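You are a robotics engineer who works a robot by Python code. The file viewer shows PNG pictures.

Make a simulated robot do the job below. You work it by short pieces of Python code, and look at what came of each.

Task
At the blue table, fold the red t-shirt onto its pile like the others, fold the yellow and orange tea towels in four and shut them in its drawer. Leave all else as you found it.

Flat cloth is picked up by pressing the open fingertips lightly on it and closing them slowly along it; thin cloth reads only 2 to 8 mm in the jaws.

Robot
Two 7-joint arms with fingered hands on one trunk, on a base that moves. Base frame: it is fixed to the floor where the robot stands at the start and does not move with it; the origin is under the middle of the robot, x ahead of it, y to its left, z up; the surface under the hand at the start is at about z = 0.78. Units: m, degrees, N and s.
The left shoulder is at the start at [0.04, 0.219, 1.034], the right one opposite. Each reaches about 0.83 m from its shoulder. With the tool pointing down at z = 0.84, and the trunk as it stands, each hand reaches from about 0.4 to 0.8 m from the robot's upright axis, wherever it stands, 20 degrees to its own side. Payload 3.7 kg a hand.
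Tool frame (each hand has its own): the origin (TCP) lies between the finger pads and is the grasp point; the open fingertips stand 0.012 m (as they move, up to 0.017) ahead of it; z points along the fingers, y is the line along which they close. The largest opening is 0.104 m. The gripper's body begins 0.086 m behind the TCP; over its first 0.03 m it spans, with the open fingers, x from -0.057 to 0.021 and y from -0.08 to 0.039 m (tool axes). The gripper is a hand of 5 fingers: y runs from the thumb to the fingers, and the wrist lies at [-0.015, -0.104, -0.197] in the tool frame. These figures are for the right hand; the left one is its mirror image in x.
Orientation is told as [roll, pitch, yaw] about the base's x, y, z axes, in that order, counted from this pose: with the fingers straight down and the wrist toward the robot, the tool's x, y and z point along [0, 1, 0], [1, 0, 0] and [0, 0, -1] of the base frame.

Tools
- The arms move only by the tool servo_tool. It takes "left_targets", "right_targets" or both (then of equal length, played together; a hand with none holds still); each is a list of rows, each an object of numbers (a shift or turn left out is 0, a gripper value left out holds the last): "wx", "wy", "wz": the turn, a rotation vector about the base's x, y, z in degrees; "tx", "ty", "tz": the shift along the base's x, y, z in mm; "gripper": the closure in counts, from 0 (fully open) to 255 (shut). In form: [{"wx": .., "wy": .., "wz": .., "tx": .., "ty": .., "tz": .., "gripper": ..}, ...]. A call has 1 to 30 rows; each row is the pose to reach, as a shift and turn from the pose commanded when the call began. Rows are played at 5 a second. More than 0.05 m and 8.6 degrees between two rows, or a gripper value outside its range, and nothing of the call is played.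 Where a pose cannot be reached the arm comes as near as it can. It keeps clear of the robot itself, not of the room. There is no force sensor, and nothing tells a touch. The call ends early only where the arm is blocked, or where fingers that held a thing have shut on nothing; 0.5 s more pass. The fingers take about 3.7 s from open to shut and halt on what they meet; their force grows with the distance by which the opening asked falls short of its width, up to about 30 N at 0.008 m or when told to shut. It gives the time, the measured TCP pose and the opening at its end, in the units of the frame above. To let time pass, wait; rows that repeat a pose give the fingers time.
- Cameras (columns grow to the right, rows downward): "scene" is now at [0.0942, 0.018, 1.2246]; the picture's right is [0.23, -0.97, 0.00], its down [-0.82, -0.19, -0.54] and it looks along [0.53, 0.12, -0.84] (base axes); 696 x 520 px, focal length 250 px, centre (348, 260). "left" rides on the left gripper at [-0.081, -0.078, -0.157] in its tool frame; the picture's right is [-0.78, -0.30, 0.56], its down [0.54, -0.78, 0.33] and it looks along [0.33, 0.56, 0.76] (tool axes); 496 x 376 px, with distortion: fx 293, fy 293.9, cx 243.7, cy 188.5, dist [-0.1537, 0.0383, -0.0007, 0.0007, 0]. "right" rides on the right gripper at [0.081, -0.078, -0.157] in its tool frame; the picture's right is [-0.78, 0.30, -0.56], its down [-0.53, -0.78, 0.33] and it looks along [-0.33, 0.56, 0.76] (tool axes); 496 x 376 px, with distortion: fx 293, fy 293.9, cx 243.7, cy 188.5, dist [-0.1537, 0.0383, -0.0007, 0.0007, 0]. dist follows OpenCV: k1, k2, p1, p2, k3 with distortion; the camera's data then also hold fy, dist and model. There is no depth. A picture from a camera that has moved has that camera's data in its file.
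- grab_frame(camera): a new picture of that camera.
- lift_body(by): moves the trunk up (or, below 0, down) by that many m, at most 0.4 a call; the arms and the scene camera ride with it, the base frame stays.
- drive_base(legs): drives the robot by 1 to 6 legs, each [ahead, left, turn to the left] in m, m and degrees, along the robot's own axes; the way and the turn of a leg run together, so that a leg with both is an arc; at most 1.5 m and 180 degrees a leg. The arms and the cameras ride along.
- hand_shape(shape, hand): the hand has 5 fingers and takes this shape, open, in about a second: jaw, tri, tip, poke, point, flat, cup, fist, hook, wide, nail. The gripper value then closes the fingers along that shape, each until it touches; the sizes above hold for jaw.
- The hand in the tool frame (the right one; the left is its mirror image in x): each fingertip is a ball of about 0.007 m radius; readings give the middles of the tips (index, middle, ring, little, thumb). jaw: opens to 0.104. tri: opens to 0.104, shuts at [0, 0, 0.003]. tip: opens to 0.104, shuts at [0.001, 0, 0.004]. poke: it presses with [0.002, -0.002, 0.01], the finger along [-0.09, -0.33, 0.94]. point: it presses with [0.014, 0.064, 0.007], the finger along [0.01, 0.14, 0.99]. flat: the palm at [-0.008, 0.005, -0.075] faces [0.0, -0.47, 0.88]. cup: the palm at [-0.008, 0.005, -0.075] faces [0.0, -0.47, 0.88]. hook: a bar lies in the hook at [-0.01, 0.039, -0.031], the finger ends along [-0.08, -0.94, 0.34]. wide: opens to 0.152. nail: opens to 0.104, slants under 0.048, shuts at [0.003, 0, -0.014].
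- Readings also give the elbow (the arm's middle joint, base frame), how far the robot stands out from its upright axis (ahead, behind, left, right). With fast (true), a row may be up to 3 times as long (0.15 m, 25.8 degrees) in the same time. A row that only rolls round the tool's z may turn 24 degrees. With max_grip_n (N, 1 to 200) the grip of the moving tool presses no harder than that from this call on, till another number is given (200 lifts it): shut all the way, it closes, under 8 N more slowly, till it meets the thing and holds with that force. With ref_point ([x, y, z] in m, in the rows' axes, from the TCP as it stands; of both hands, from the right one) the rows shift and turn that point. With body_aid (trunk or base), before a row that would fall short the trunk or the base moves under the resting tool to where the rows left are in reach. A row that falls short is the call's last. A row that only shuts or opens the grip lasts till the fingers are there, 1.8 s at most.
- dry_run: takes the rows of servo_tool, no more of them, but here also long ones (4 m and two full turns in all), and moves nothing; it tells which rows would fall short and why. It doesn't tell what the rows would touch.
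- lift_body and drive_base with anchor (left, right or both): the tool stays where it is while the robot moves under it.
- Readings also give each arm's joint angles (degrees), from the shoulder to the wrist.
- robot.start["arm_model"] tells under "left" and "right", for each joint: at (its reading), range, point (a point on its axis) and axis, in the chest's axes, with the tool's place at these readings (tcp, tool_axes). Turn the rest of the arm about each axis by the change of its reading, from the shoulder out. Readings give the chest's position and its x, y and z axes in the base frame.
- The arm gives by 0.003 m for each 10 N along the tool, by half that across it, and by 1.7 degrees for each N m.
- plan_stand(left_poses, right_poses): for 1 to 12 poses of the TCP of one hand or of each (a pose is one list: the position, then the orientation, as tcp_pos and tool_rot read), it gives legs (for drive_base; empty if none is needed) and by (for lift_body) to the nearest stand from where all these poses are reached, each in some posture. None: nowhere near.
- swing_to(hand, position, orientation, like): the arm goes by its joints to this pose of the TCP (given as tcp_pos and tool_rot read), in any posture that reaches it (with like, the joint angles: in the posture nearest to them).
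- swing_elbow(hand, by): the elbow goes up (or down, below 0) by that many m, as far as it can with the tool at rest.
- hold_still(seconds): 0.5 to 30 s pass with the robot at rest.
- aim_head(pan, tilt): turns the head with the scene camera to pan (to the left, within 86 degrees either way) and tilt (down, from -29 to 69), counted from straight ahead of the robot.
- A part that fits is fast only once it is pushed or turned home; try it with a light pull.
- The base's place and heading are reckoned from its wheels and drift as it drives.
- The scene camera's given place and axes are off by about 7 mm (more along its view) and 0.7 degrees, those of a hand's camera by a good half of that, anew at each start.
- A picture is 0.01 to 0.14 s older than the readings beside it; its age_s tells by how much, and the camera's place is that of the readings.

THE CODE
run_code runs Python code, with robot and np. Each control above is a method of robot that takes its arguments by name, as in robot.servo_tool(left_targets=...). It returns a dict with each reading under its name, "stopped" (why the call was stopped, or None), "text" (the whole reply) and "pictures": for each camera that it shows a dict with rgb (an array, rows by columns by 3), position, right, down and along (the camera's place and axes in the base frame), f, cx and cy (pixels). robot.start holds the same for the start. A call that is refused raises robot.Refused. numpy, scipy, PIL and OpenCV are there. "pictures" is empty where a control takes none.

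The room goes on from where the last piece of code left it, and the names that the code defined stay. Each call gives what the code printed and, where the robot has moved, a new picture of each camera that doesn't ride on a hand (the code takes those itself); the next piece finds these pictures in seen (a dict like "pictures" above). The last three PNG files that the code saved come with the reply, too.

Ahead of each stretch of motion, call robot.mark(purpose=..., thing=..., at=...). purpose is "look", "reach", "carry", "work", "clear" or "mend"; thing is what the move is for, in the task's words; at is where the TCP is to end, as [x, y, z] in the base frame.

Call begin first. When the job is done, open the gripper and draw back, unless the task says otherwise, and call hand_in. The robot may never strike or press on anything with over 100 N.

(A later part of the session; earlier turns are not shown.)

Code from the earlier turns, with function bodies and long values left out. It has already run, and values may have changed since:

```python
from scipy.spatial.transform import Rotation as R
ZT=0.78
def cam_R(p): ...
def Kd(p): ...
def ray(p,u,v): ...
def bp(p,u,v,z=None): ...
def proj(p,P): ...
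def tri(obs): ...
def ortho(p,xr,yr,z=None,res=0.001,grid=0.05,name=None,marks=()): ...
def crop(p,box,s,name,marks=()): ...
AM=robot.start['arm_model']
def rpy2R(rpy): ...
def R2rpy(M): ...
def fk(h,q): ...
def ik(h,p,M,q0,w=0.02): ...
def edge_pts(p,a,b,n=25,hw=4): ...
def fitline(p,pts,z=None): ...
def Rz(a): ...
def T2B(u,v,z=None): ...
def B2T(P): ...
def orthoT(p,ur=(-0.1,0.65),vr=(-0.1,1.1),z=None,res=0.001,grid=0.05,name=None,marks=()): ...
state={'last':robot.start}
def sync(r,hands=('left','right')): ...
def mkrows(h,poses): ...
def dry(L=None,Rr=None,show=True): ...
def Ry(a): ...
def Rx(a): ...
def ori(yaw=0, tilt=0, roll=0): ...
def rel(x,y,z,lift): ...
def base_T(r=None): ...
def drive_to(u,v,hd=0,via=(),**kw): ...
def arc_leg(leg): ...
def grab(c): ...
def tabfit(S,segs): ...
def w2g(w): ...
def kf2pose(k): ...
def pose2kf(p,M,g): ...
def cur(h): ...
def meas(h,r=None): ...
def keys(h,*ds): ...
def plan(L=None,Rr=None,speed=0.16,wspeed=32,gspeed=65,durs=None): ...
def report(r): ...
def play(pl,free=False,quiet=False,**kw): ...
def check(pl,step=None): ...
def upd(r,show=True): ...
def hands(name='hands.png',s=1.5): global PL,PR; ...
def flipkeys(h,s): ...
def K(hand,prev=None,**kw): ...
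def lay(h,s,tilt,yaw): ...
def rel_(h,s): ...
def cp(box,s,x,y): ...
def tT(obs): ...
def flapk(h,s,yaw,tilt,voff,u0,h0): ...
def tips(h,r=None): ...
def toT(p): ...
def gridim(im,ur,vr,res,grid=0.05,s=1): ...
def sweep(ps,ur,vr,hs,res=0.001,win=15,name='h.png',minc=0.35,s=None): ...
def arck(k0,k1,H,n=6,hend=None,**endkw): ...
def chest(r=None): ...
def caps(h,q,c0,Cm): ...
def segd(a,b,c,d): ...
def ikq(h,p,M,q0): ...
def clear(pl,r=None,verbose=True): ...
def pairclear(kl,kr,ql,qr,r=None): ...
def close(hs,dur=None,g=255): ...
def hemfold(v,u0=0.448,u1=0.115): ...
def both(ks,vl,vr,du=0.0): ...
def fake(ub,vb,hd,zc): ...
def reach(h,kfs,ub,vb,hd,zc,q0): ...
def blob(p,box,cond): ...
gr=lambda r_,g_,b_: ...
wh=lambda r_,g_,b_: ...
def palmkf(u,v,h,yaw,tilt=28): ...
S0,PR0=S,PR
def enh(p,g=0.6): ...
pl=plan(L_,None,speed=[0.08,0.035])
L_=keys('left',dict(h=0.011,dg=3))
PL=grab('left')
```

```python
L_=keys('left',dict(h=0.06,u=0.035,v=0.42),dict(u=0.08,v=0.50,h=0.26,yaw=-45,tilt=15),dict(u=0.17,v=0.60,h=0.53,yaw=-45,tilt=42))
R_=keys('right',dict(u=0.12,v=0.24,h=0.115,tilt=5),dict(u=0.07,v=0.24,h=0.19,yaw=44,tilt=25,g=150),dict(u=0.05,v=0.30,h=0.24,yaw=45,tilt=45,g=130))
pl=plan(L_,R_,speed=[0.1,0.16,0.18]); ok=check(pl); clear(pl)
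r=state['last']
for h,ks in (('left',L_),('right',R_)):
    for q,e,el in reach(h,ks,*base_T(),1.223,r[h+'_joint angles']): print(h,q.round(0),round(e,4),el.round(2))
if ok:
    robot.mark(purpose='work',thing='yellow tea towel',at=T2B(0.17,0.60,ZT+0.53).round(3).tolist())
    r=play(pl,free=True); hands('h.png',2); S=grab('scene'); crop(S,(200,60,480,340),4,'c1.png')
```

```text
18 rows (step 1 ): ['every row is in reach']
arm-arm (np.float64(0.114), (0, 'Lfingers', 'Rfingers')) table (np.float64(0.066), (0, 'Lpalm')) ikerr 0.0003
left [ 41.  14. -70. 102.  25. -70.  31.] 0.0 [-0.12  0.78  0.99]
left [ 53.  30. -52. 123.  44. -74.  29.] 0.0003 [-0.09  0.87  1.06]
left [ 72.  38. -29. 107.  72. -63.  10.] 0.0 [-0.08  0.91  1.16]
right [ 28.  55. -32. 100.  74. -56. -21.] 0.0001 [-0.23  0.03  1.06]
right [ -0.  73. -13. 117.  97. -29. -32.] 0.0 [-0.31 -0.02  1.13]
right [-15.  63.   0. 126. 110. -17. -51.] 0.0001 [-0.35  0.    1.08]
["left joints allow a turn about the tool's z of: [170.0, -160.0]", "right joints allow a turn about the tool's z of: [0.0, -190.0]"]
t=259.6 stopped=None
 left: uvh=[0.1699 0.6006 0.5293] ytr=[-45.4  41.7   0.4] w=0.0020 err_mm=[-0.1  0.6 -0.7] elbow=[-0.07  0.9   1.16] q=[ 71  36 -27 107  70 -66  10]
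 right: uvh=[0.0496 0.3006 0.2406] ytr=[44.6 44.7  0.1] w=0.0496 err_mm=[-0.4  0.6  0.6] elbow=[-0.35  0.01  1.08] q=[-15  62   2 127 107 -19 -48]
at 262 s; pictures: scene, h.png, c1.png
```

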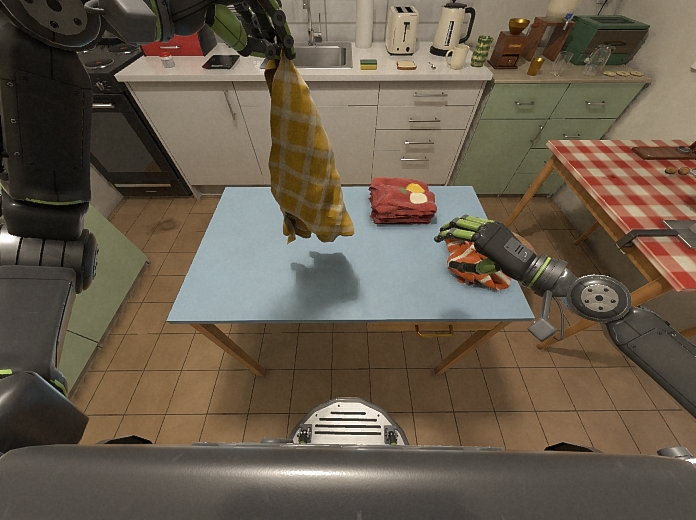

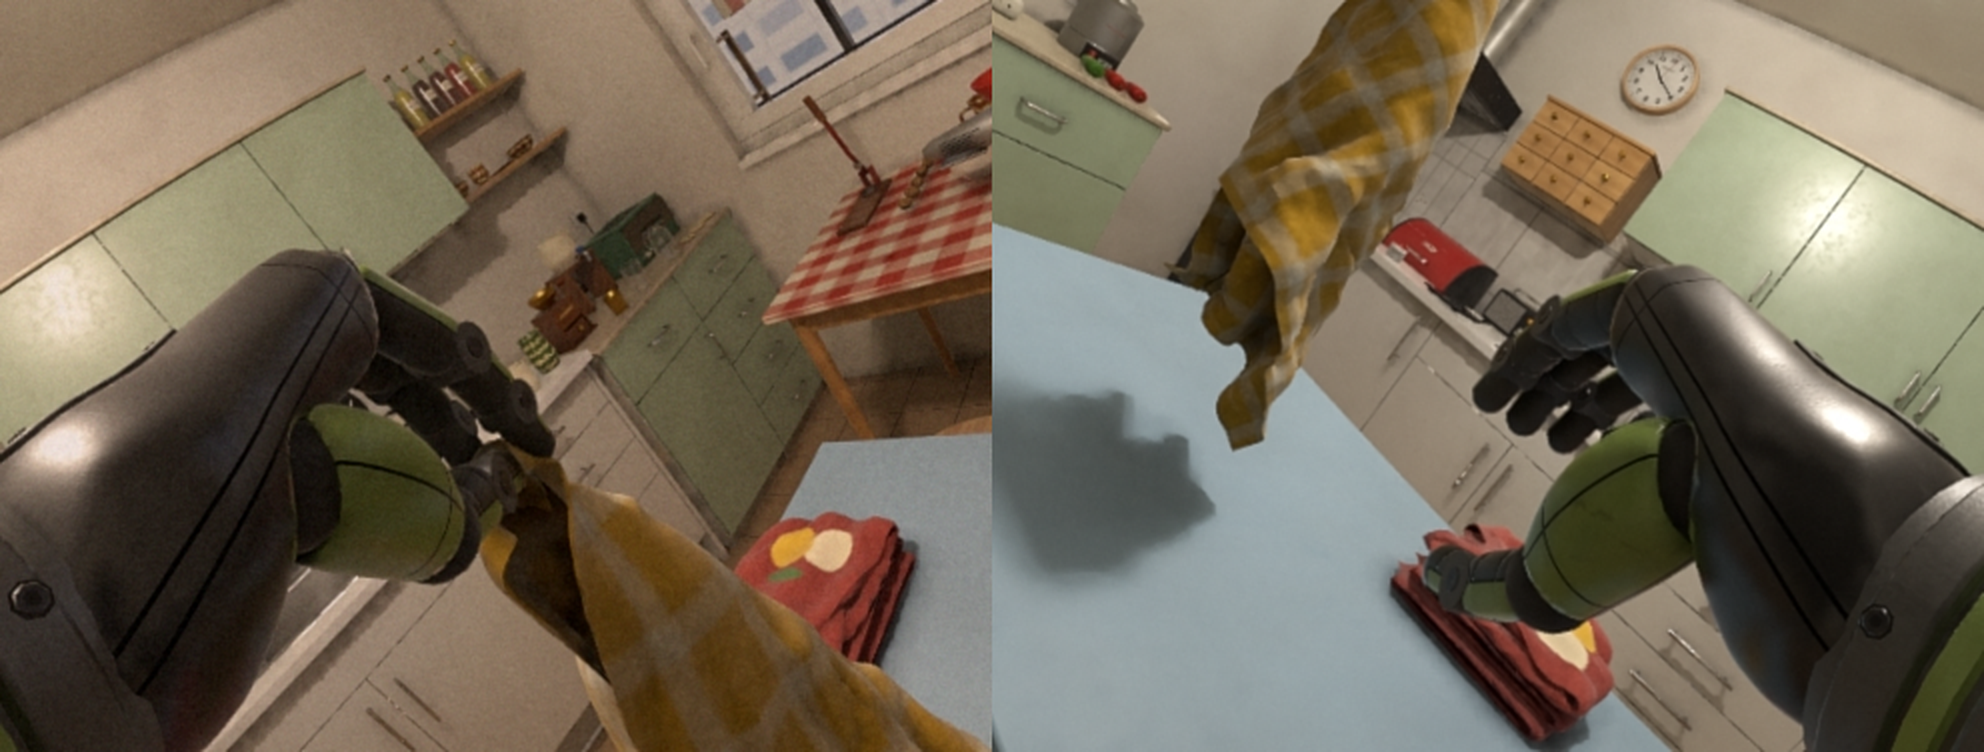

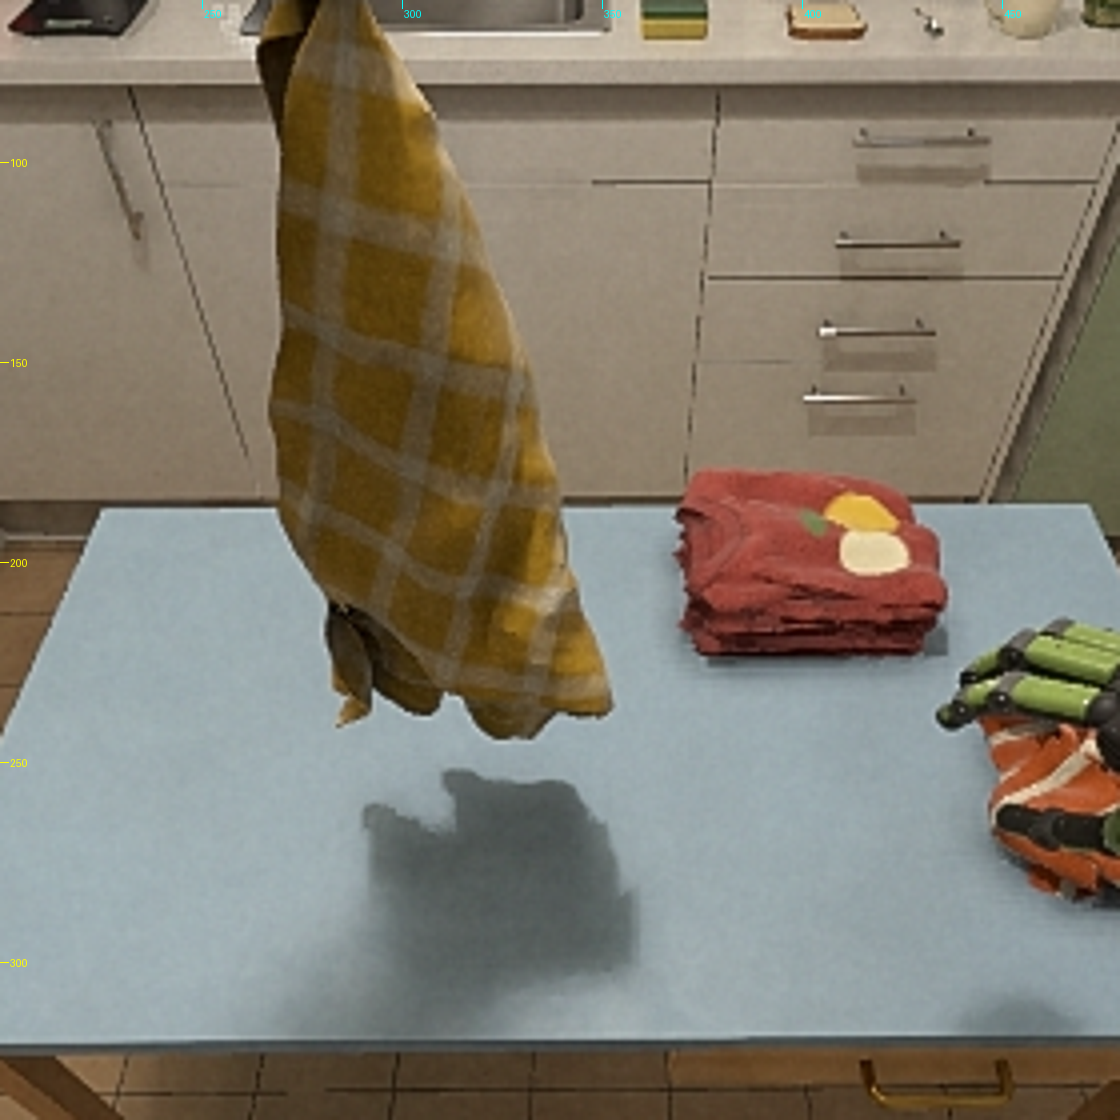

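```python
S=grab('scene'); PR=grab('right'); PL=grab('left')
crop(enh(S,0.6),(245,40,375,255),6,'c1.png')
crop(enh(PR,0.6),(70,0,270,235),5,'c2.png')
crop(enh(PL,0.55),(200,190,496,376),4,'c3.png')
```

```text
at 265 s; pictures: c1.png, c2.png, c3.png
```

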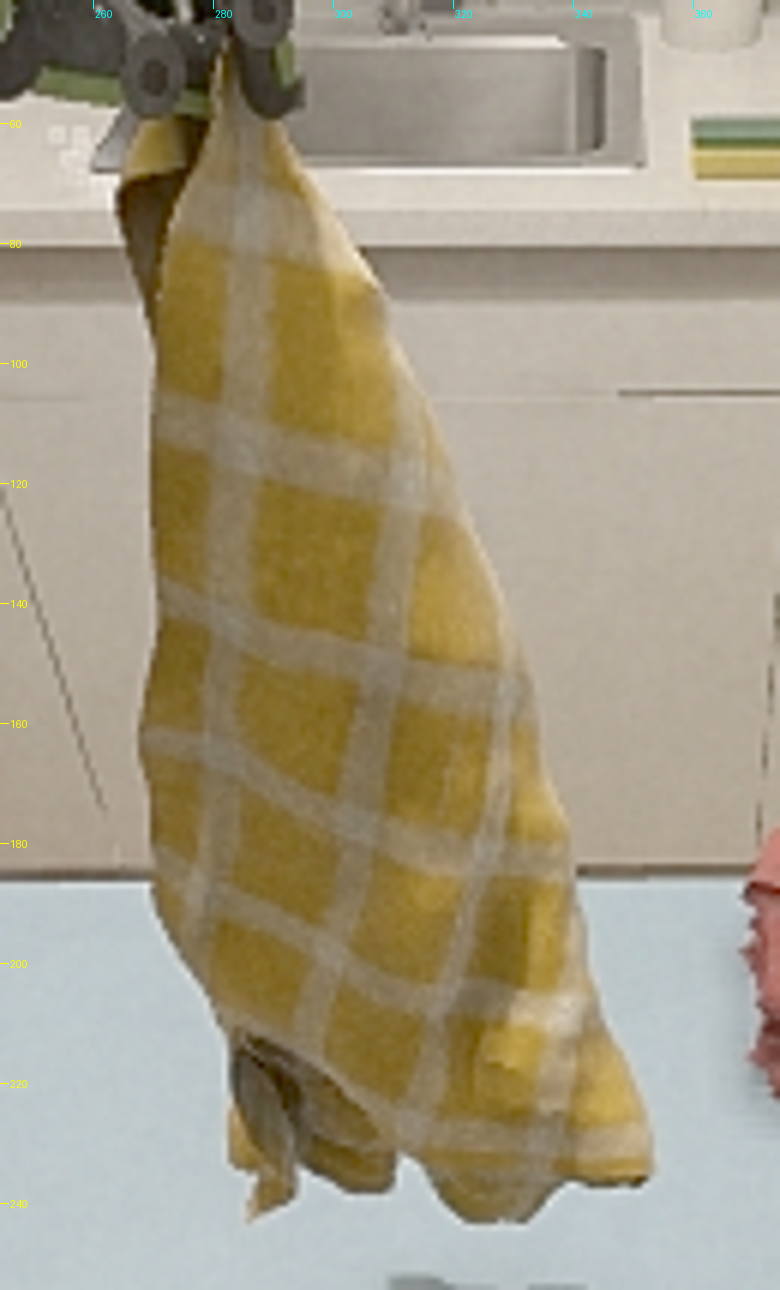

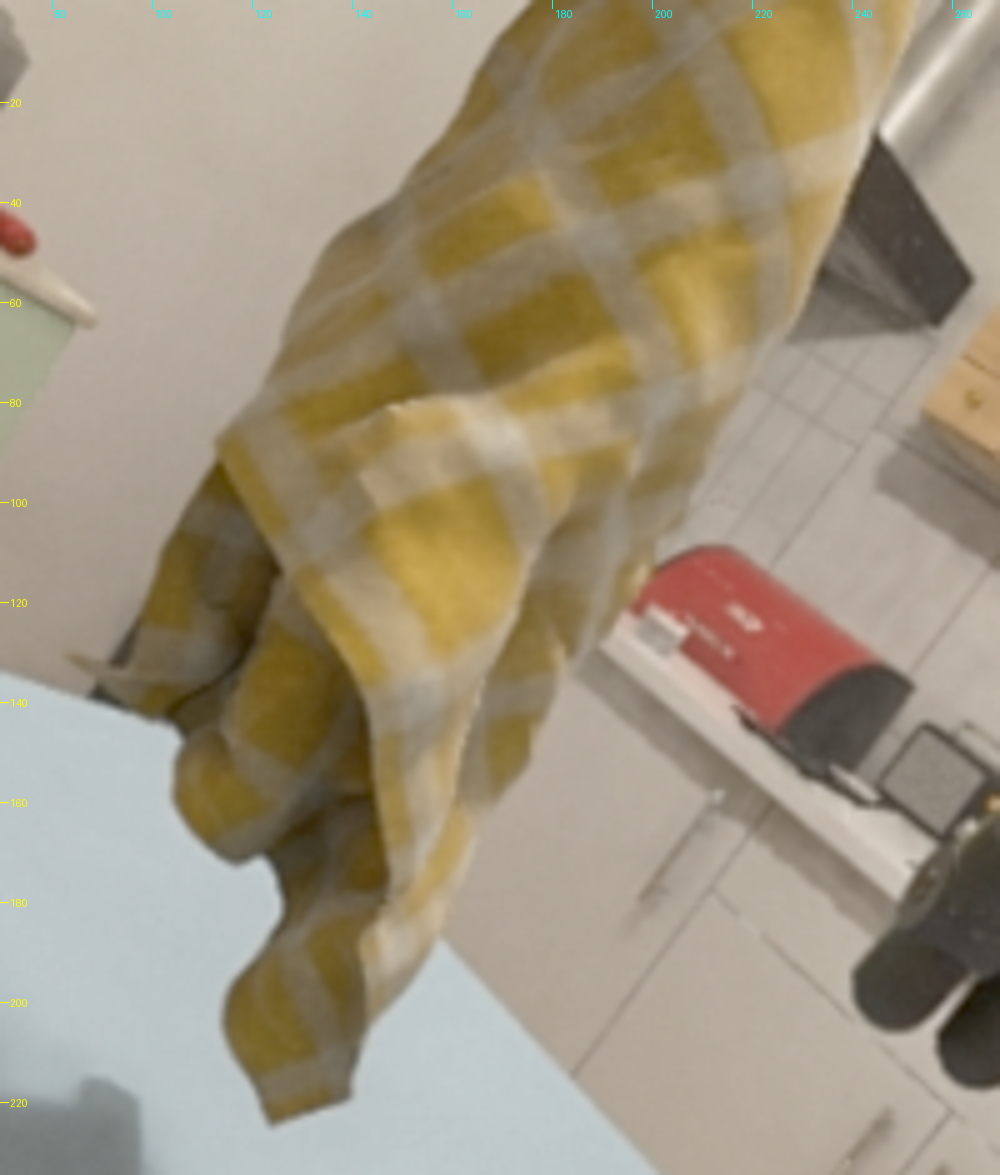

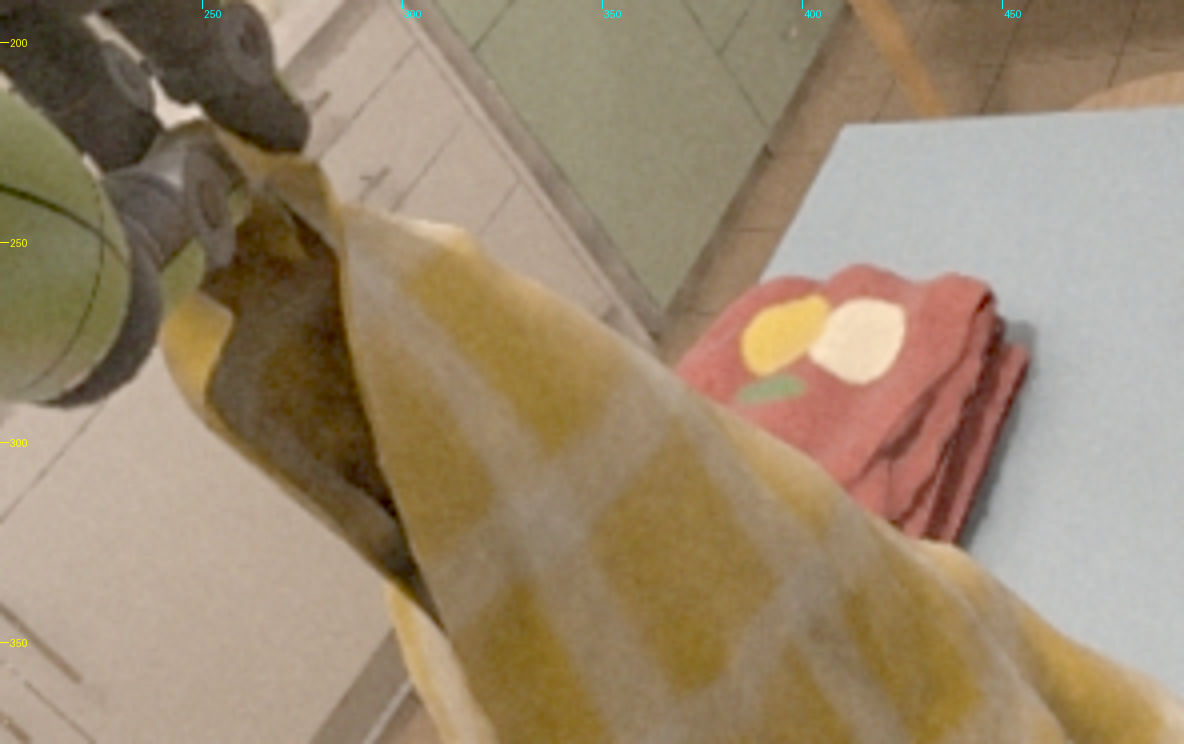

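```python
for n,a,b in [('s7t3',(314,227),(122,85)),('s7t4',(333,231),(134,105)),('s6t4',(339,208),(168,88)),('s6t3',(316,207),(157,61)),('s5t3',(325,183),(187,45)),('s4t3',(328,155),(223,36)),('s5t2',(305,177),(177,20)),('s6t2',(299,197),(150,45)),
   ('tipD',(286,242.5),(83,131)),('bulge',(305,238),(115,171)),('low',(327,243),(124,224)),('right',(353,235),(146,145))]:
    print(n,tT([(S,*a),(PR,*b)]))
for n,a,b in [('s3t1',(284,114),(334,320)),('s3t2',(311,119),(403,338)),('s2t1',(286,75),(290,255)),('e3',(269.5,108),(305,333))]:
    print(n,tT([(S,*a),(PL,*b)]))
```

```text
s7t3 (array([0.104 , 0.572 , 0.2517]), array([0.0048, 0.0048]))
s7t4 (array([0.1022, 0.5311, 0.2428]), array([0.0065, 0.0065]))
s6t4 (array([0.1236, 0.5186, 0.2844]), array([0.0028, 0.0028]))
s6t3 (array([0.1167, 0.5617, 0.2997]), array([0.0079, 0.0079]))
s5t3 (array([0.131 , 0.5436, 0.3407]), array([0.0027, 0.0027]))
s4t3 (array([0.1627, 0.5357, 0.38  ]), array([0.0039, 0.0039]))
s5t2 (array([0.1232, 0.5783, 0.3601]), array([0.0029, 0.0029]))
s6t2 (array([0.1241, 0.5965, 0.3142]), array([0.0035, 0.0035]))
tipD (array([0.1512, 0.6603, 0.1445]), array([0.0043, 0.0043]))
bulge (array([0.2078, 0.6181, 0.1077]), array([0.0123, 0.0123]))
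low (array([0.2437, 0.563 , 0.0383]), array([0.0096, 0.0096]))
right (array([0.1129, 0.4875, 0.2165]), array([0.0057, 0.0057]))
s3t1 (array([0.1412, 0.5996, 0.459 ]), array([0.0009, 0.0009]))
s3t2 (array([0.1171, 0.5712, 0.4468]), array([0.0196, 0.0196]))
s2t1 (array([0.1538, 0.5889, 0.5063]), array([0.0013, 0.0013]))
e3 (array([0.1438, 0.6194, 0.4681]), array([0.0026, 0.0026]))
at 265 s; pictures: none, as the robot has not moved
```

```python
r=state['last']
for (u,v,h,t) in [(0.15,0.55,0.51,42),(0.15,0.55,0.51,20),(0.15,0.45,0.51,42),(0.15,0.7,0.51,42),(0.1,0.55,0.51,60)]:
    ks=[np.array([u,v,h,y,t,0,255]) for y in range(-45,106,15)]
    out=reach('left',ks,*base_T(),1.223,r['left_joint angles'])
    print((u,v,h,t))
    for k,(q,e,el) in list(zip(ks,out))[2::2]: print('  ',k[3],q.round(0),round(e,4),el.round(2))
```

```text
(0.15, 0.55, 0.51, 42)
   -15.0 [ 77.  25. -44. 122.  26. -92.  49.] 0.0 [-0.04  0.84  1.17]
   15.0 [  91.   12.  -62.  113.   11. -115.   67.] 0.0294 [-0.01  0.77  1.24]
   45.0 [ 133.   -3. -112.   88.   68. -115.  114.] 0.0011 [-0.09  0.68  1.44]
   75.0 [ 134.  -23. -142.   51.   98. -115.  110.] 0.0358 [-0.11  0.58  1.41]
   105.0 [ 108.  -23. -147.    2.   79. -115.   90.] 0.1473 [-0.05  0.59  1.3 ]
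(0.15, 0.55, 0.51, 20)
   -15.0 [ 93.  23. -50. 105.  52. -99.  49.] 0.0002 [-0.03  0.83  1.25]
   15.0 [ 105.   16.  -67.   98.   47. -115.   77.] 0.0016 [-0.03  0.79  1.31]
   45.0 [ 128.    4.  -98.   79.   74. -115.  105.] 0.0005 [-0.07  0.72  1.42]
   75.0 [ 136.  -19. -133.   47.  107. -115.  110.] 0.0046 [-0.11  0.6   1.43]
   105.0 [ 117.  -23. -147.    2.  107. -115.  104.] 0.1112 [-0.06  0.59  1.34]
(0.15, 0.45, 0.51, 42)
   -15.0 [ 82.   8. -52. 112.  16. -96.  54.] 0.0 [-0.01  0.75  1.19]
   15.0 [  90.   -6.  -63.   97.    0. -115.   65.] 0.0292 [-0.01  0.67  1.23]
   45.0 [  79.  -23.  -43.   66.  -54. -115.   48.] 0.089 [-0.04  0.58  1.18]
   75.0 [  95.  -23.  -30.   24.  -60. -115.   67.] 0.214 [-0.04  0.59  1.27]
   105.0 [  95.  -23.  -22.   19.  -71. -115.   72.] 0.2644 [-0.04  0.59  1.27]
(0.15, 0.7, 0.51, 42)
   -15.0 [ 66.  50. -27. 125.  46. -76.  38.] 0.0 [-0.13  0.96  1.16]
   15.0 [  80.   36.  -45.  126.   17. -111.   56.] 0.0002 [-0.06  0.9   1.19]
   45.0 [ 126.   26. -104.  110.   49. -115.  105.] 0.0325 [-0.09  0.84  1.39]
   75.0 [ 140.   -1. -137.   82.   87. -115.  120.] 0.0003 [-0.11  0.7   1.46]
   105.0 [ 125.  -16. -147.   40.   98. -115.  109.] 0.1116 [-0.07  0.62  1.38]
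(0.1, 0.55, 0.51, 60)
   -15.0 [ 58.  18. -38. 140.  -0. -89.  41.] 0.0 [-0.06  0.81  1.08]
   15.0 [  65.    1.  -54.  127.  -38. -115.   37.] 0.0007 [-0.03  0.71  1.1 ]
   45.0 [  60.  -18.  -51.  102.  -76. -115.   28.] 0.0003 [-0.06  0.61  1.09]
   75.0 [  64.  -23.  -39.   69. -101. -115.   34.] 0.0605 [-0.06  0.58  1.11]
   105.0 [  82.  -23.   -7.   28. -124. -115.   47.] 0.172 [-0.04  0.59  1.2 ]
at 265 s; pictures: none, as the robot has not moved
```

```python
r=state['last']
def path_ik(h,k0,k1,q0,stand=None,n=12):
    ks=[k0+(k1-k0)*t for t in np.linspace(0,1,n)]
    out=reach(h,ks,*(stand or base_T()),1.223,q0); return out[-1][0],max(o[1] for o in out[-2:]),out[-1][2],max(o[1] for o in out)
for v in (0.45,0.55,0.65):
  for u in (0.15,0.25):
    best=None
    for y in (-15,-5,5,15,25):
        q,e,el,em=path_ik('left',cur('left'),np.array([u,v,0.52,y,42,0,255]),r['left_joint angles'])
        if e<0.001 and abs(q[5])<113: best=(y,q.round(0))
    print('u,v',u,v,'left max yaw',best)
    for ph in (10,-10,-30):
        k=np.array([u-0.03,v-0.005,0.32,-90+ph,0,90,130])
        q,e,el,em=path_ik('right',cur('right'),k,r['right_joint angles'],n=20)
        print('     right phi',ph,q.round(0),round(e,4),el.round(2),round(em,4))
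```

```text
u,v 0.15 0.45 left max yaw (-5, array([  86.,    4.,  -56.,  108.,   11., -105.,   59.]))
     right phi 10 [ -3. -23. -34. 116. -88. -56. 137.] 0.0003 [-0.33  0.42  0.94] 0.0003
     right phi -10 [ 33.  -6. -61.  99. 105. 115. -31.] 0.0003 [-0.15  0.33  0.97] 0.0634
     right phi -30 [ 30. -23. -44.  77.  84. 115. -27.] 0.0033 [-0.17  0.42  0.98] 0.0625
u,v 0.25 0.45 left max yaw (25, array([  93.,  -13.,  -62.,   65.,   -5., -106.,   66.]))
     right phi 10 [ 16. -23. -24.  98. -81. -55. 141.] 0.0003 [-0.23  0.41  0.95] 0.0003
     right phi -10 [ 29. -23. -32.  78. -90. -85. 155.] 0.0006 [-0.17  0.42  0.98] 0.0006
     right phi -30 [ 51. -23. -45.  48. 108. 115. -10.] 0.002 [-0.1   0.42  1.06] 0.0869
u,v 0.15 0.55 left max yaw (5, array([  86.,   15.,  -54.,  117.,   12., -113.,   59.]))
     right phi 10 [ 10. -23. -49.  98. -90. -77. 147.] 0.001 [-0.26  0.42  0.94] 0.001
     right phi -10 [ 35. -23. -62.  77. 102. 115. -24.] 0.0003 [-0.16  0.42  1.  ] 0.0726
     right phi -30 [ 39. -23. -47.  52.  90. 115. -17.] 0.1145 [-0.14  0.42  1.01] 0.1145
u,v 0.25 0.55 left max yaw (25, array([  89.,    3.,  -59.,   84.,   -3., -108.,   61.]))
     right phi 10 [ 27. -23. -40.  80. -80. -74. 153.] 0.0014 [-0.18  0.42  0.98] 0.0014
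     right phi -10 [  49.  -23.  -55.   53.  -65. -107.  169.] 0.0297 [-0.11  0.42  1.05] 0.0297
     right phi -30 [ 68. -23. -61.  15. 138. 115.   8.] 0.2157 [-0.06  0.42  1.12] 0.2157
u,v 0.15 0.65 left max yaw (5, array([  80.,   31.,  -44.,  125.,   20., -106.,   53.]))
     right phi 10 [  36.  -23.  -69.   75.  -69. -104.  160.] 0.032 [-0.16  0.42  1.  ] 0.032
     right phi -10 [ 45. -23. -67.  50. 114. 115. -12.] 0.1409 [-0.12  0.42  1.03] 0.1409
     right phi -30 [ 53. -23. -50.  27. 107. 115.  -5.] 0.263 [-0.09  0.42  1.06] 0.263
u,v 0.25 0.65 left max yaw (25, array([  84.,   18.,  -53.,   97.,    1., -106.,   56.]))
     right phi 10 [ 51. -23. -65.  54. -55. -95. 171.] 0.053 [-0.1   0.42  1.05] 0.053
     right phi -10 [  61.  -23.  -66.   32.  -45. -114.  172.] 0.2541 [-0.08  0.42  1.09] 0.2541
     right phi -30 [ 71. -23. -70.   2. 151. 110.  11.] 0.2961 [-0.06  0.42  1.14] 0.2961
at 265 s; pictures: none, as the robot has not moved
```

```python
ub,vb,hb=base_T()
def marg(h,q):
    rg=np.array(AM[h]['range']); return float(np.min(np.minimum(q-rg[:,0],rg[:,1]-q)))
for x in (0.55,0.62,0.68):
  for y in (-0.22,-0.14,-0.06,0.02):
    s=''
    for t in (25,42):
        best=None
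        for yw in range(-15,66,10):
            q,e,el,em=path_ik('left',cur('left'),np.array([ub+x,vb+y,0.51,yw,t,0,255]),r['left_joint angles'])
            if e<0.001 and marg('left',q)>3: best=yw
        s+=f' Ltilt{t}: maxyaw {best};'
    for ph in (20,10,0,-10):
        k=np.array([ub+x-0.03,vb+y,0.31,-90+ph,0,90,130])
        q,e,el,em=path_ik('right',np.array([ub+0.45,vb-0.25,0.28,-60,0,70,130]),k,[10,10,-30,110,-60,-40,100],n=10)
        s+=f' R{ph}: e{e:.3f} m{marg("right",q):.0f};'
    print(x,y,s)
```

```text
0.55 -0.22  Ltilt25: maxyaw None; Ltilt42: maxyaw -15; R20: e0.000 m16; R10: e0.000 m17; R0: e0.000 m12; R-10: e0.000 m9;
0.55 -0.14  Ltilt25: maxyaw 5; Ltilt42: maxyaw 5; R20: e0.000 m15; R10: e0.000 m10; R0: e0.000 m7; R-10: e0.000 m3;
0.55 -0.06  Ltilt25: maxyaw 5; Ltilt42: maxyaw 5; R20: e0.000 m8; R10: e0.000 m4; R0: e0.000 m0; R-10: e0.000 m0;
0.55 0.02  Ltilt25: maxyaw 5; Ltilt42: maxyaw 5; R20: e0.000 m1; R10: e0.000 m0; R0: e0.002 m0; R-10: e0.007 m0;
0.62 -0.22  Ltilt25: maxyaw None; Ltilt42: maxyaw -15; R20: e0.000 m24; R10: e0.000 m17; R0: e0.000 m13; R-10: e0.000 m10;
0.62 -0.14  Ltilt25: maxyaw 5; Ltilt42: maxyaw 5; R20: e0.000 m15; R10: e0.000 m10; R0: e0.000 m7; R-10: e0.000 m4;
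0.62 -0.06  Ltilt25: maxyaw 25; Ltilt42: maxyaw 25; R20: e0.000 m7; R10: e0.000 m4; R0: e0.000 m1; R-10: e0.001 m0;
0.62 0.02  Ltilt25: maxyaw 25; Ltilt42: maxyaw 25; R20: e0.000 m1; R10: e0.000 m0; R0: e0.003 m0; R-10: e0.016 m0;
0.68 -0.22  Ltilt25: maxyaw None; Ltilt42: maxyaw None; R20: e0.000 m23; R10: e0.000 m17; R0: e0.000 m14; R-10: e0.000 m11;
0.68 -0.14  Ltilt25: maxyaw -15; Ltilt42: maxyaw -5; R20: e0.000 m14; R10: e0.000 m10; R0: e0.000 m8; R-10: e0.000 m4;
0.68 -0.06  Ltilt25: maxyaw 15; Ltilt42: maxyaw 15; R20: e0.000 m7; R10: e0.000 m4; R0: e0.000 m1; R-10: e0.003 m0;
0.68 0.02  Ltilt25: maxyaw 35; Ltilt42: maxyaw 35; R20: e0.000 m1; R10: e0.001 m0; R0: e0.010 m0; R-10: e0.069 m0;
at 265 s; pictures: none, as the robot has not moved
```

```python
from scipy.spatial.transform import Slerp
def slk(k0,k1,ts,pos=None):
    a,b=kf2pose(k0),kf2pose(k1); sl=Slerp([0,1],R.from_matrix([a[1],b[1]])); out=[]; prev=np.array(k0,float)
    for i,t in enumerate(ts):
        k=pose2kf(a[0]+(b[0]-a[0])*t,sl(t).as_matrix(),a[2]+(b[2]-a[2])*t)
        for j in (3,5): k[j]=prev[j]+(k[j]-prev[j]+180)%360-180
        if pos is not None: k[:3]=pos[i]
        out.append(k); prev=k
    return out
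ts=[0.25,0.5,0.75,1]
kR=np.array([0.09,0.385,0.31,-78,0,90,w2g(0.045)])
R_=slk(cur('right'),kR,ts); print(np.round(R_,2))
kL=np.array([0.25,0.45,0.53,22,35,0,255])
L_=[cur('left')+(kL-cur('left'))*t for t in ts]
pl=plan(L_,R_,wspeed=28); ok=check(pl); clear(pl)
r=state['last']
for h,ks in (('left',L_),('right',R_)):
    for q,e,el in reach(h,ks,*base_T(),1.223,r[h+'_joint angles']): print(h,q.round(0),round(e,4),el.round(2))
```

```text
[[ 6.0000e-02  3.2000e-01  2.6000e-01  2.9500e+00  5.2420e+01  3.4690e+01
   1.3367e+02]
 [ 7.0000e-02  3.4000e-01  2.8000e-01 -3.7070e+01  4.2850e+01  6.7600e+01
   1.3733e+02]
 [ 8.0000e-02  3.6000e-01  2.9000e-01 -6.1430e+01  2.3140e+01  8.3900e+01
   1.4100e+02]
 [ 9.0000e-02  3.8000e-01  3.1000e-01 -7.8000e+01 -0.0000e+00  9.0000e+01
   1.4466e+02]]
21 rows (step 1 ): ['every row is in reach']
arm-arm (np.float64(0.128), (20, 'Lfore', 'Rcam')) table (np.float64(0.205), (10, 'Rwrist')) ikerr 0.0002
left [ 77.  29. -37. 110.  45. -75.  32.] 0.0001 [-0.05  0.86  1.18]
left [ 84.  17. -48. 104.  26. -89.  47.] 0.0 [-0.02  0.8   1.21]
left [  91.    4.  -55.   89.   13. -100.   57.] 0.0 [-0.01  0.72  1.24]
left [  97.  -12.  -60.   62.    6. -104.   64.] 0.0 [-0.03  0.63  1.27]
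right [-12.  65. -17. 131. 110.  15. -38.] 0.0001 [-0.34 -0.    1.08]
right [ -7.  48. -28. 134. 120.  36. -45.] 0.0 [-0.34  0.05  1.  ]
right [ -4.  24. -34. 134. 117.  53. -47.] 0.0 [-0.34  0.17  0.93]
right [ -1.  -2. -38. 129. 107.  68. -43.] 0.0 [-0.32  0.3   0.91]
at 265 s; pictures: scene
```

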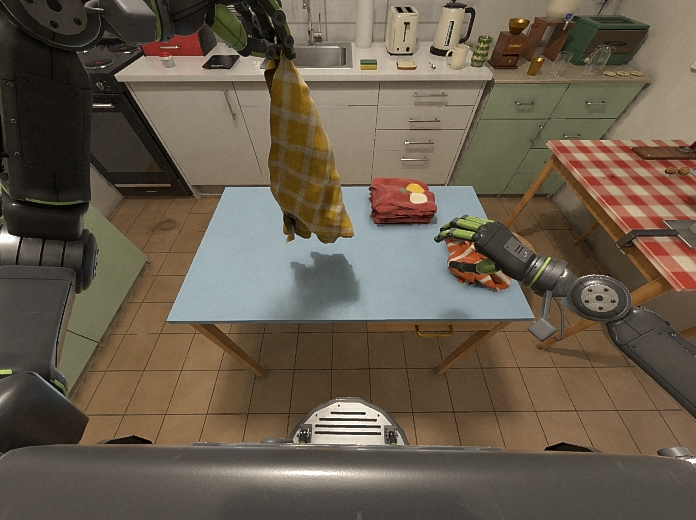

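```python
robot.mark(purpose='reach',thing='second corner of the yellow tea towel',at=T2B(0.23,0.42,ZT+0.31).round(3).tolist())
r=play(pl,free=True); hands('h.png',2); S=grab('scene'); crop(enh(S,0.6),(320,20,460,260),5,'c1.png')
```

```text
["left joints allow a turn about the tool's z of: [120.0, -20.0]", "right joints allow a turn about the tool's z of: [30.0, -160.0]"]
t=269.9 stopped=None
 left: uvh=[0.2499 0.4489 0.53  ] ytr=[21.9 35.2 -0.2] w=0.0020 err_mm=[-0.1 -1.1  0. ] elbow=[-0.03  0.64  1.29] q=[ 101  -11  -66   62   13 -104   68]
 right: uvh=[0.0898 0.3849 0.3096] ytr=[-78.3   0.1  90. ] w=0.0458 err_mm=[-0.2 -0.1 -0.4] elbow=[-0.29  0.27  0.91] q=[  4   5 -43 129 109  76 -40]
at 272 s; pictures: scene, h.png, c1.png
```

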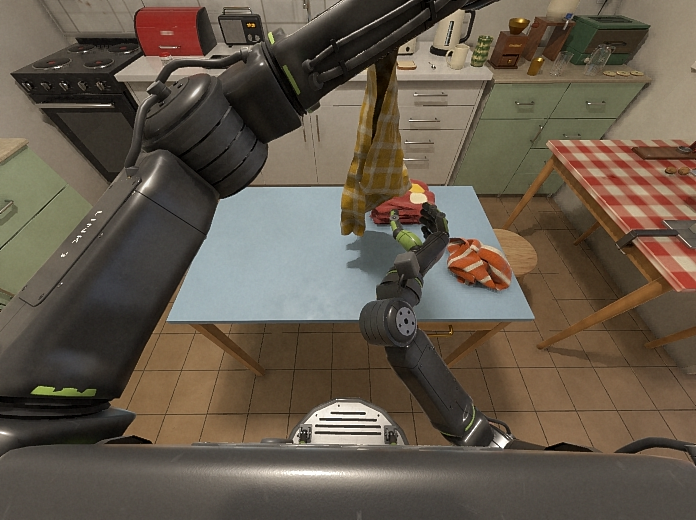

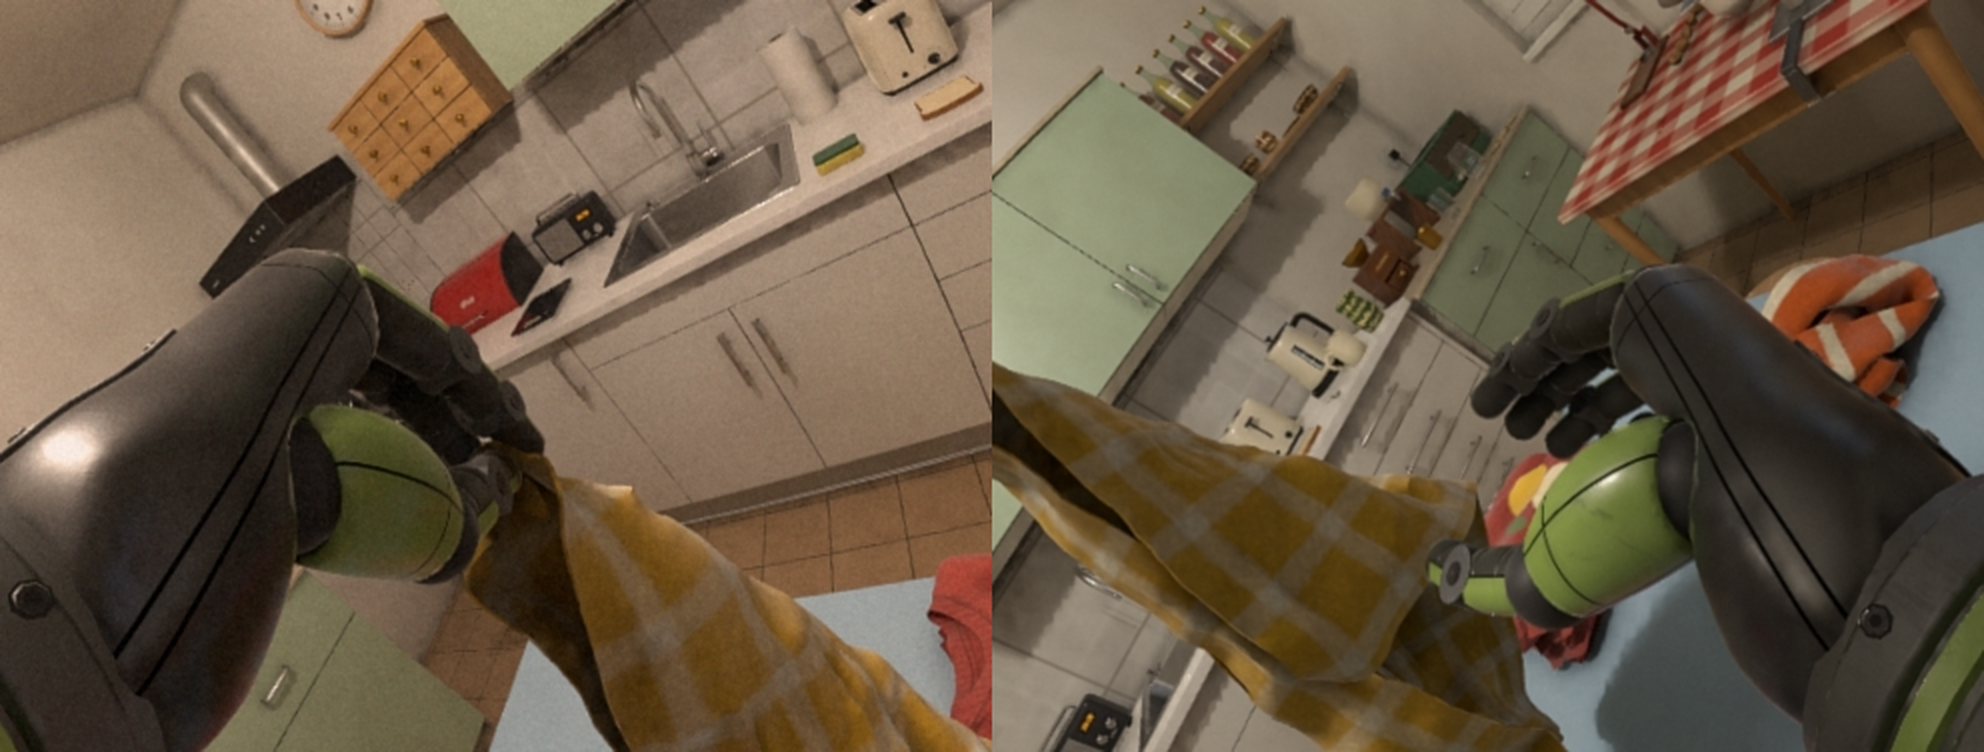

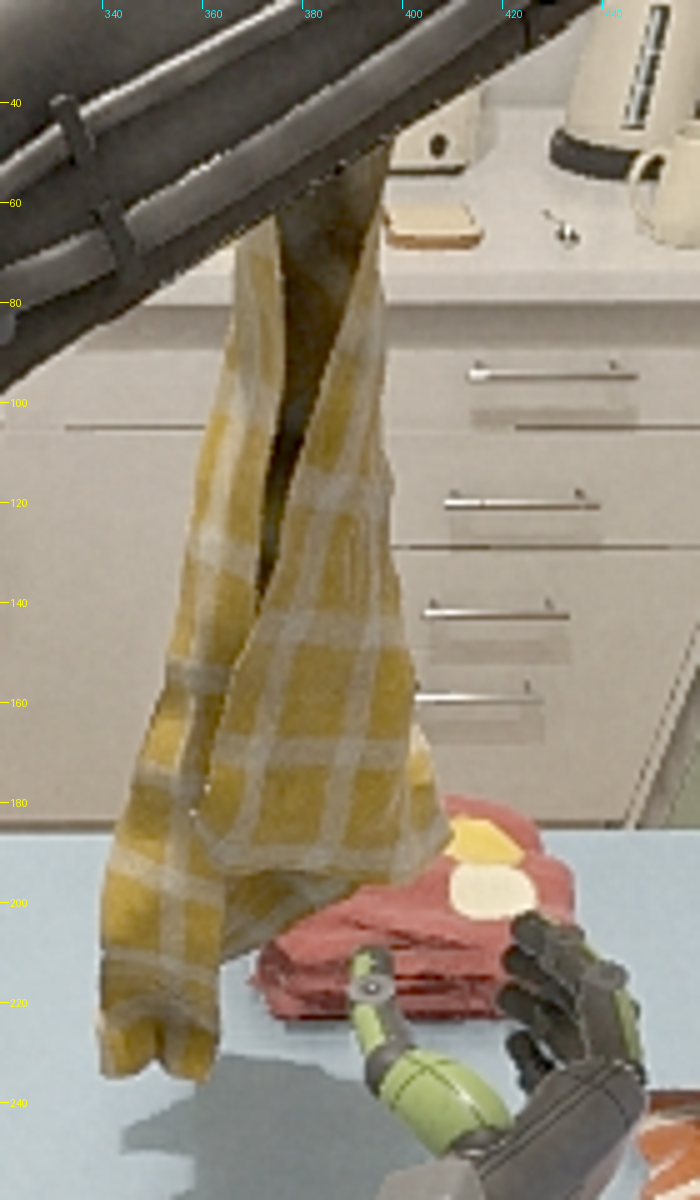

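```python
S=grab('scene'); PR=grab('right')
crop(enh(S,0.6),(335,100,420,240),9,'c1.png')
crop(enh(PR,0.5),(0,170,290,376),5,'c2.png')
```

```text
at 276 s; pictures: c1.png, c2.png
```

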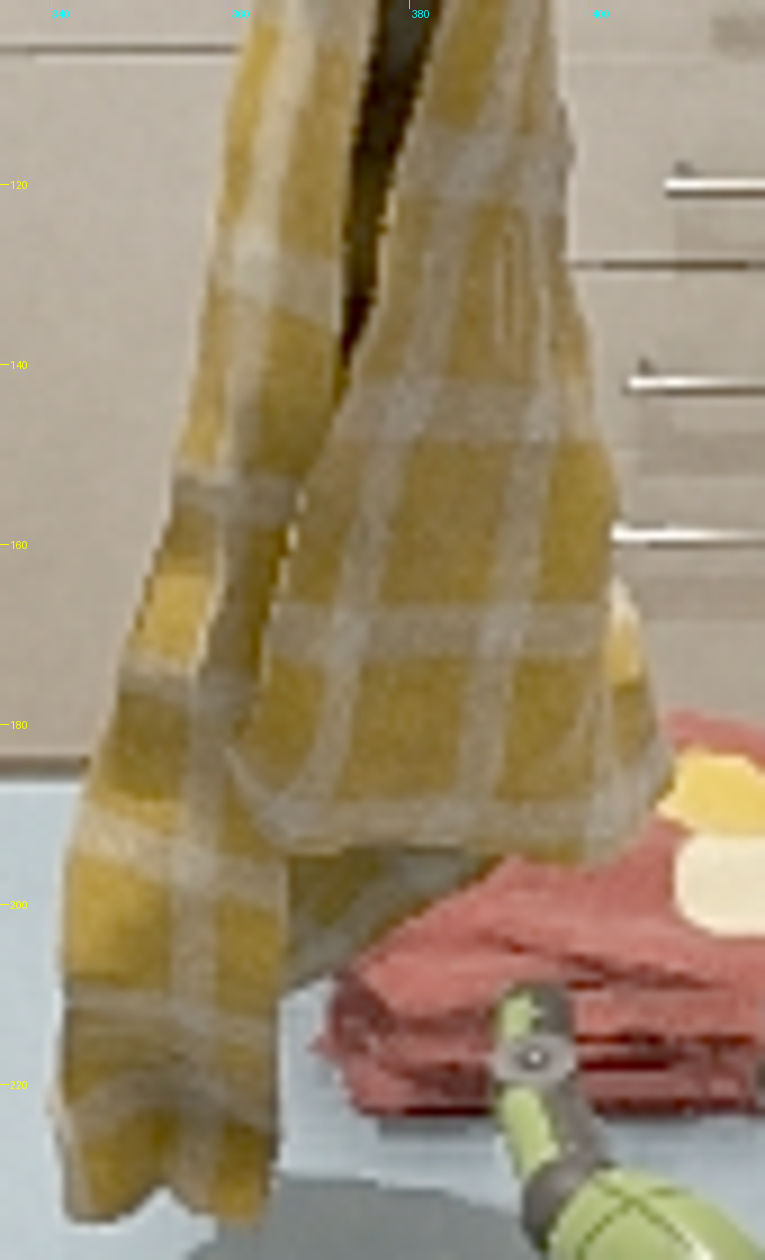

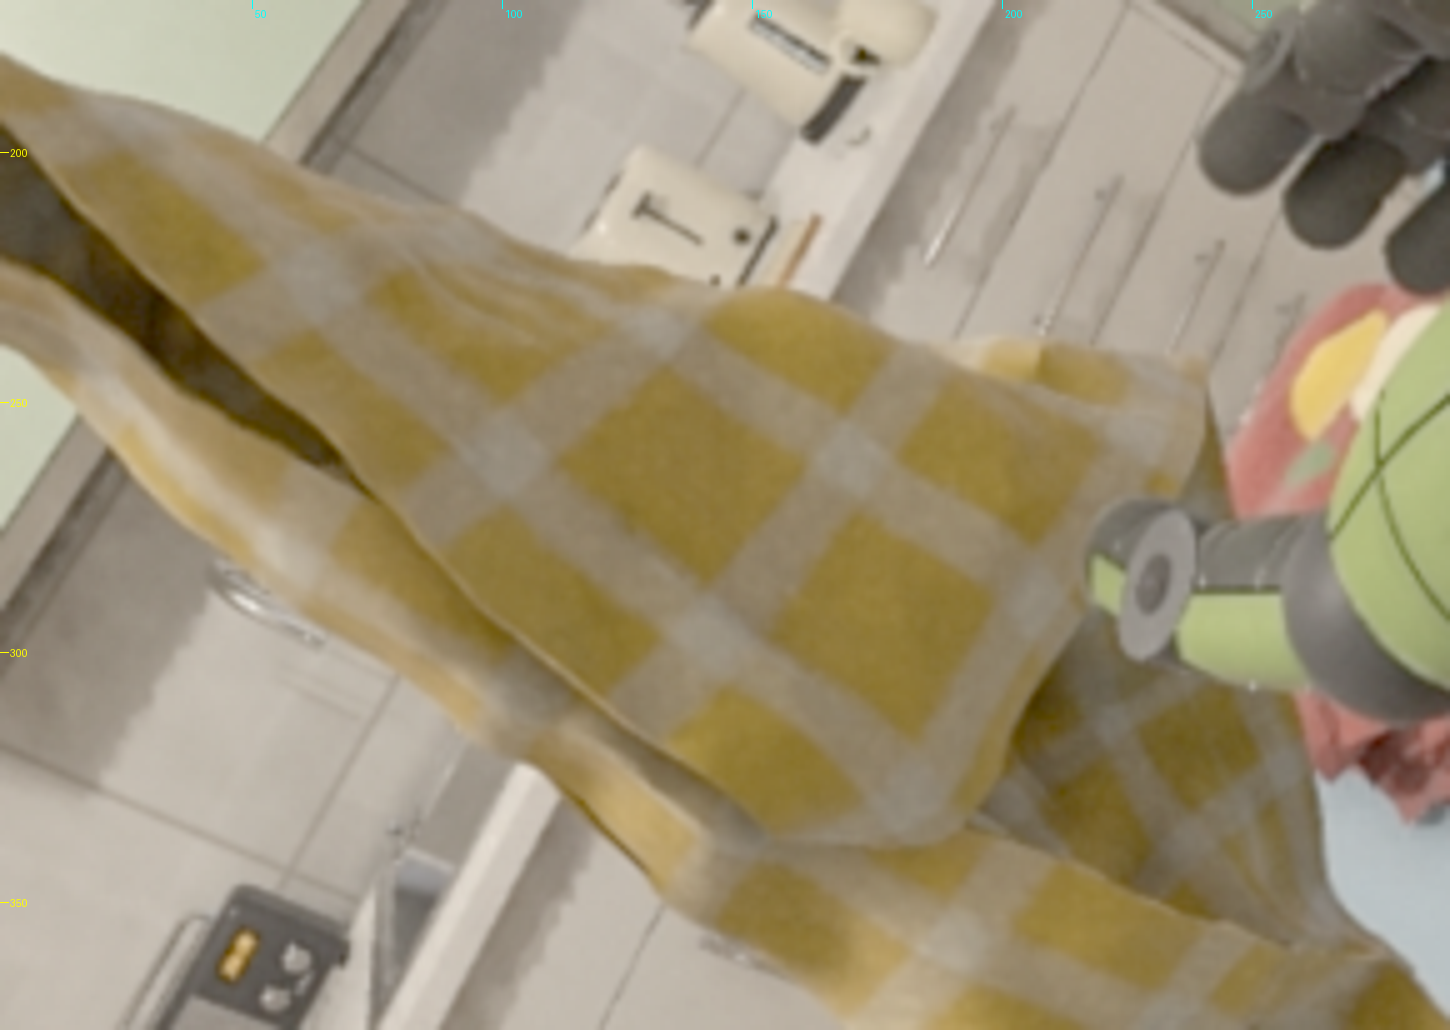

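```python
for n,a,b in [('s7t1',(368,190),(180,330)),('s7t2',(387.5,191),(207,288)),('s7t3',(401,191),(226,257)),('s6t1',(372.5,170),(142,297)),('s6t2',(390,169),(168,262)),('s5t1',(378.5,145),(102,261)),('s5t2',(394,146),(130,237)),('s4t1',(386,118),(64,226)),
   ('e6',(364,170),(125,315)),('e5',(371.5,145),(82,275)),('e7',(359.5,183),(151,337)),('cham',(366,194),(186,338)),
   ('D_a',(362,129),(55,278)),('D_b',(359,155),(103,311)),('D_c',(356,177),(143,342)),('D_d',(355,195),(192,357))]:
    print(n,tT([(S,*a),(PR,*b)]))
print(tips('right').round(3))
for t in tips('right')[[0,4]]: print(proj(S,T2B(t[0],t[1],t[2]+ZT)),proj(PR,T2B(t[0],t[1],t[2]+ZT)))
print(tT([(S,394,211),(PR,226,279)]), tT([(S,424,204),(PR,248,200)]))
```

```text
s7t1 (array([0.1704, 0.4574, 0.2904]), array([0.0003, 0.0003]))
s7t2 (array([0.1753, 0.4146, 0.283 ]), array([0.0007, 0.0007]))
s7t3 (array([0.188 , 0.3802, 0.2731]), array([0.0007, 0.0007]))
s6t1 (array([0.1875, 0.4485, 0.3284]), array([0.0014, 0.0014]))
s6t2 (array([0.2044, 0.4096, 0.3186]), array([0.0006, 0.0006]))
s5t1 (array([0.2064, 0.4382, 0.3719]), array([0.0019, 0.0019]))
s5t2 (array([0.2227, 0.405 , 0.3599]), array([0.0006, 0.0006]))
s4t1 (array([0.2195, 0.4277, 0.4169]), array([0.0017, 0.0017]))
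e6 (array([0.1768, 0.4667, 0.3361]), array([0.0018, 0.0018]))
e5 (array([0.1894, 0.4545, 0.3814]), array([0.0012, 0.0012]))
e7 (array([0.1727, 0.4743, 0.3085]), array([0.0027, 0.0027]))
cham (array([0.1654, 0.4612, 0.284 ]), array([0.0008, 0.0008]))
D_a (array([0.2167, 0.4712, 0.3987]), array([0.0025, 0.0025]))
D_b (array([0.2105, 0.4763, 0.3485]), array([0.0016, 0.0016]))
D_c (array([0.1933, 0.4827, 0.3074]), array([0.0009, 0.0009]))
D_d (array([0.2041, 0.482 , 0.2513]), array([0.0026, 0.0026]))
[[0.099 0.356 0.315]
 [0.099 0.356 0.298]
 [0.095 0.356 0.282]
 [0.085 0.351 0.268]
 [0.087 0.415 0.309]]
[423.95464568 203.13790797] [247.14925584 203.8667799 ]
[393.42224856 209.88750394] [225.39854802 288.00554571]
(array([0.0793, 0.4131, 0.3145]), array([0.0024, 0.0024])) (array([0.0914, 0.3573, 0.3194]), array([0.0009, 0.0009]))
at 276 s; pictures: none, as the robot has not moved
```

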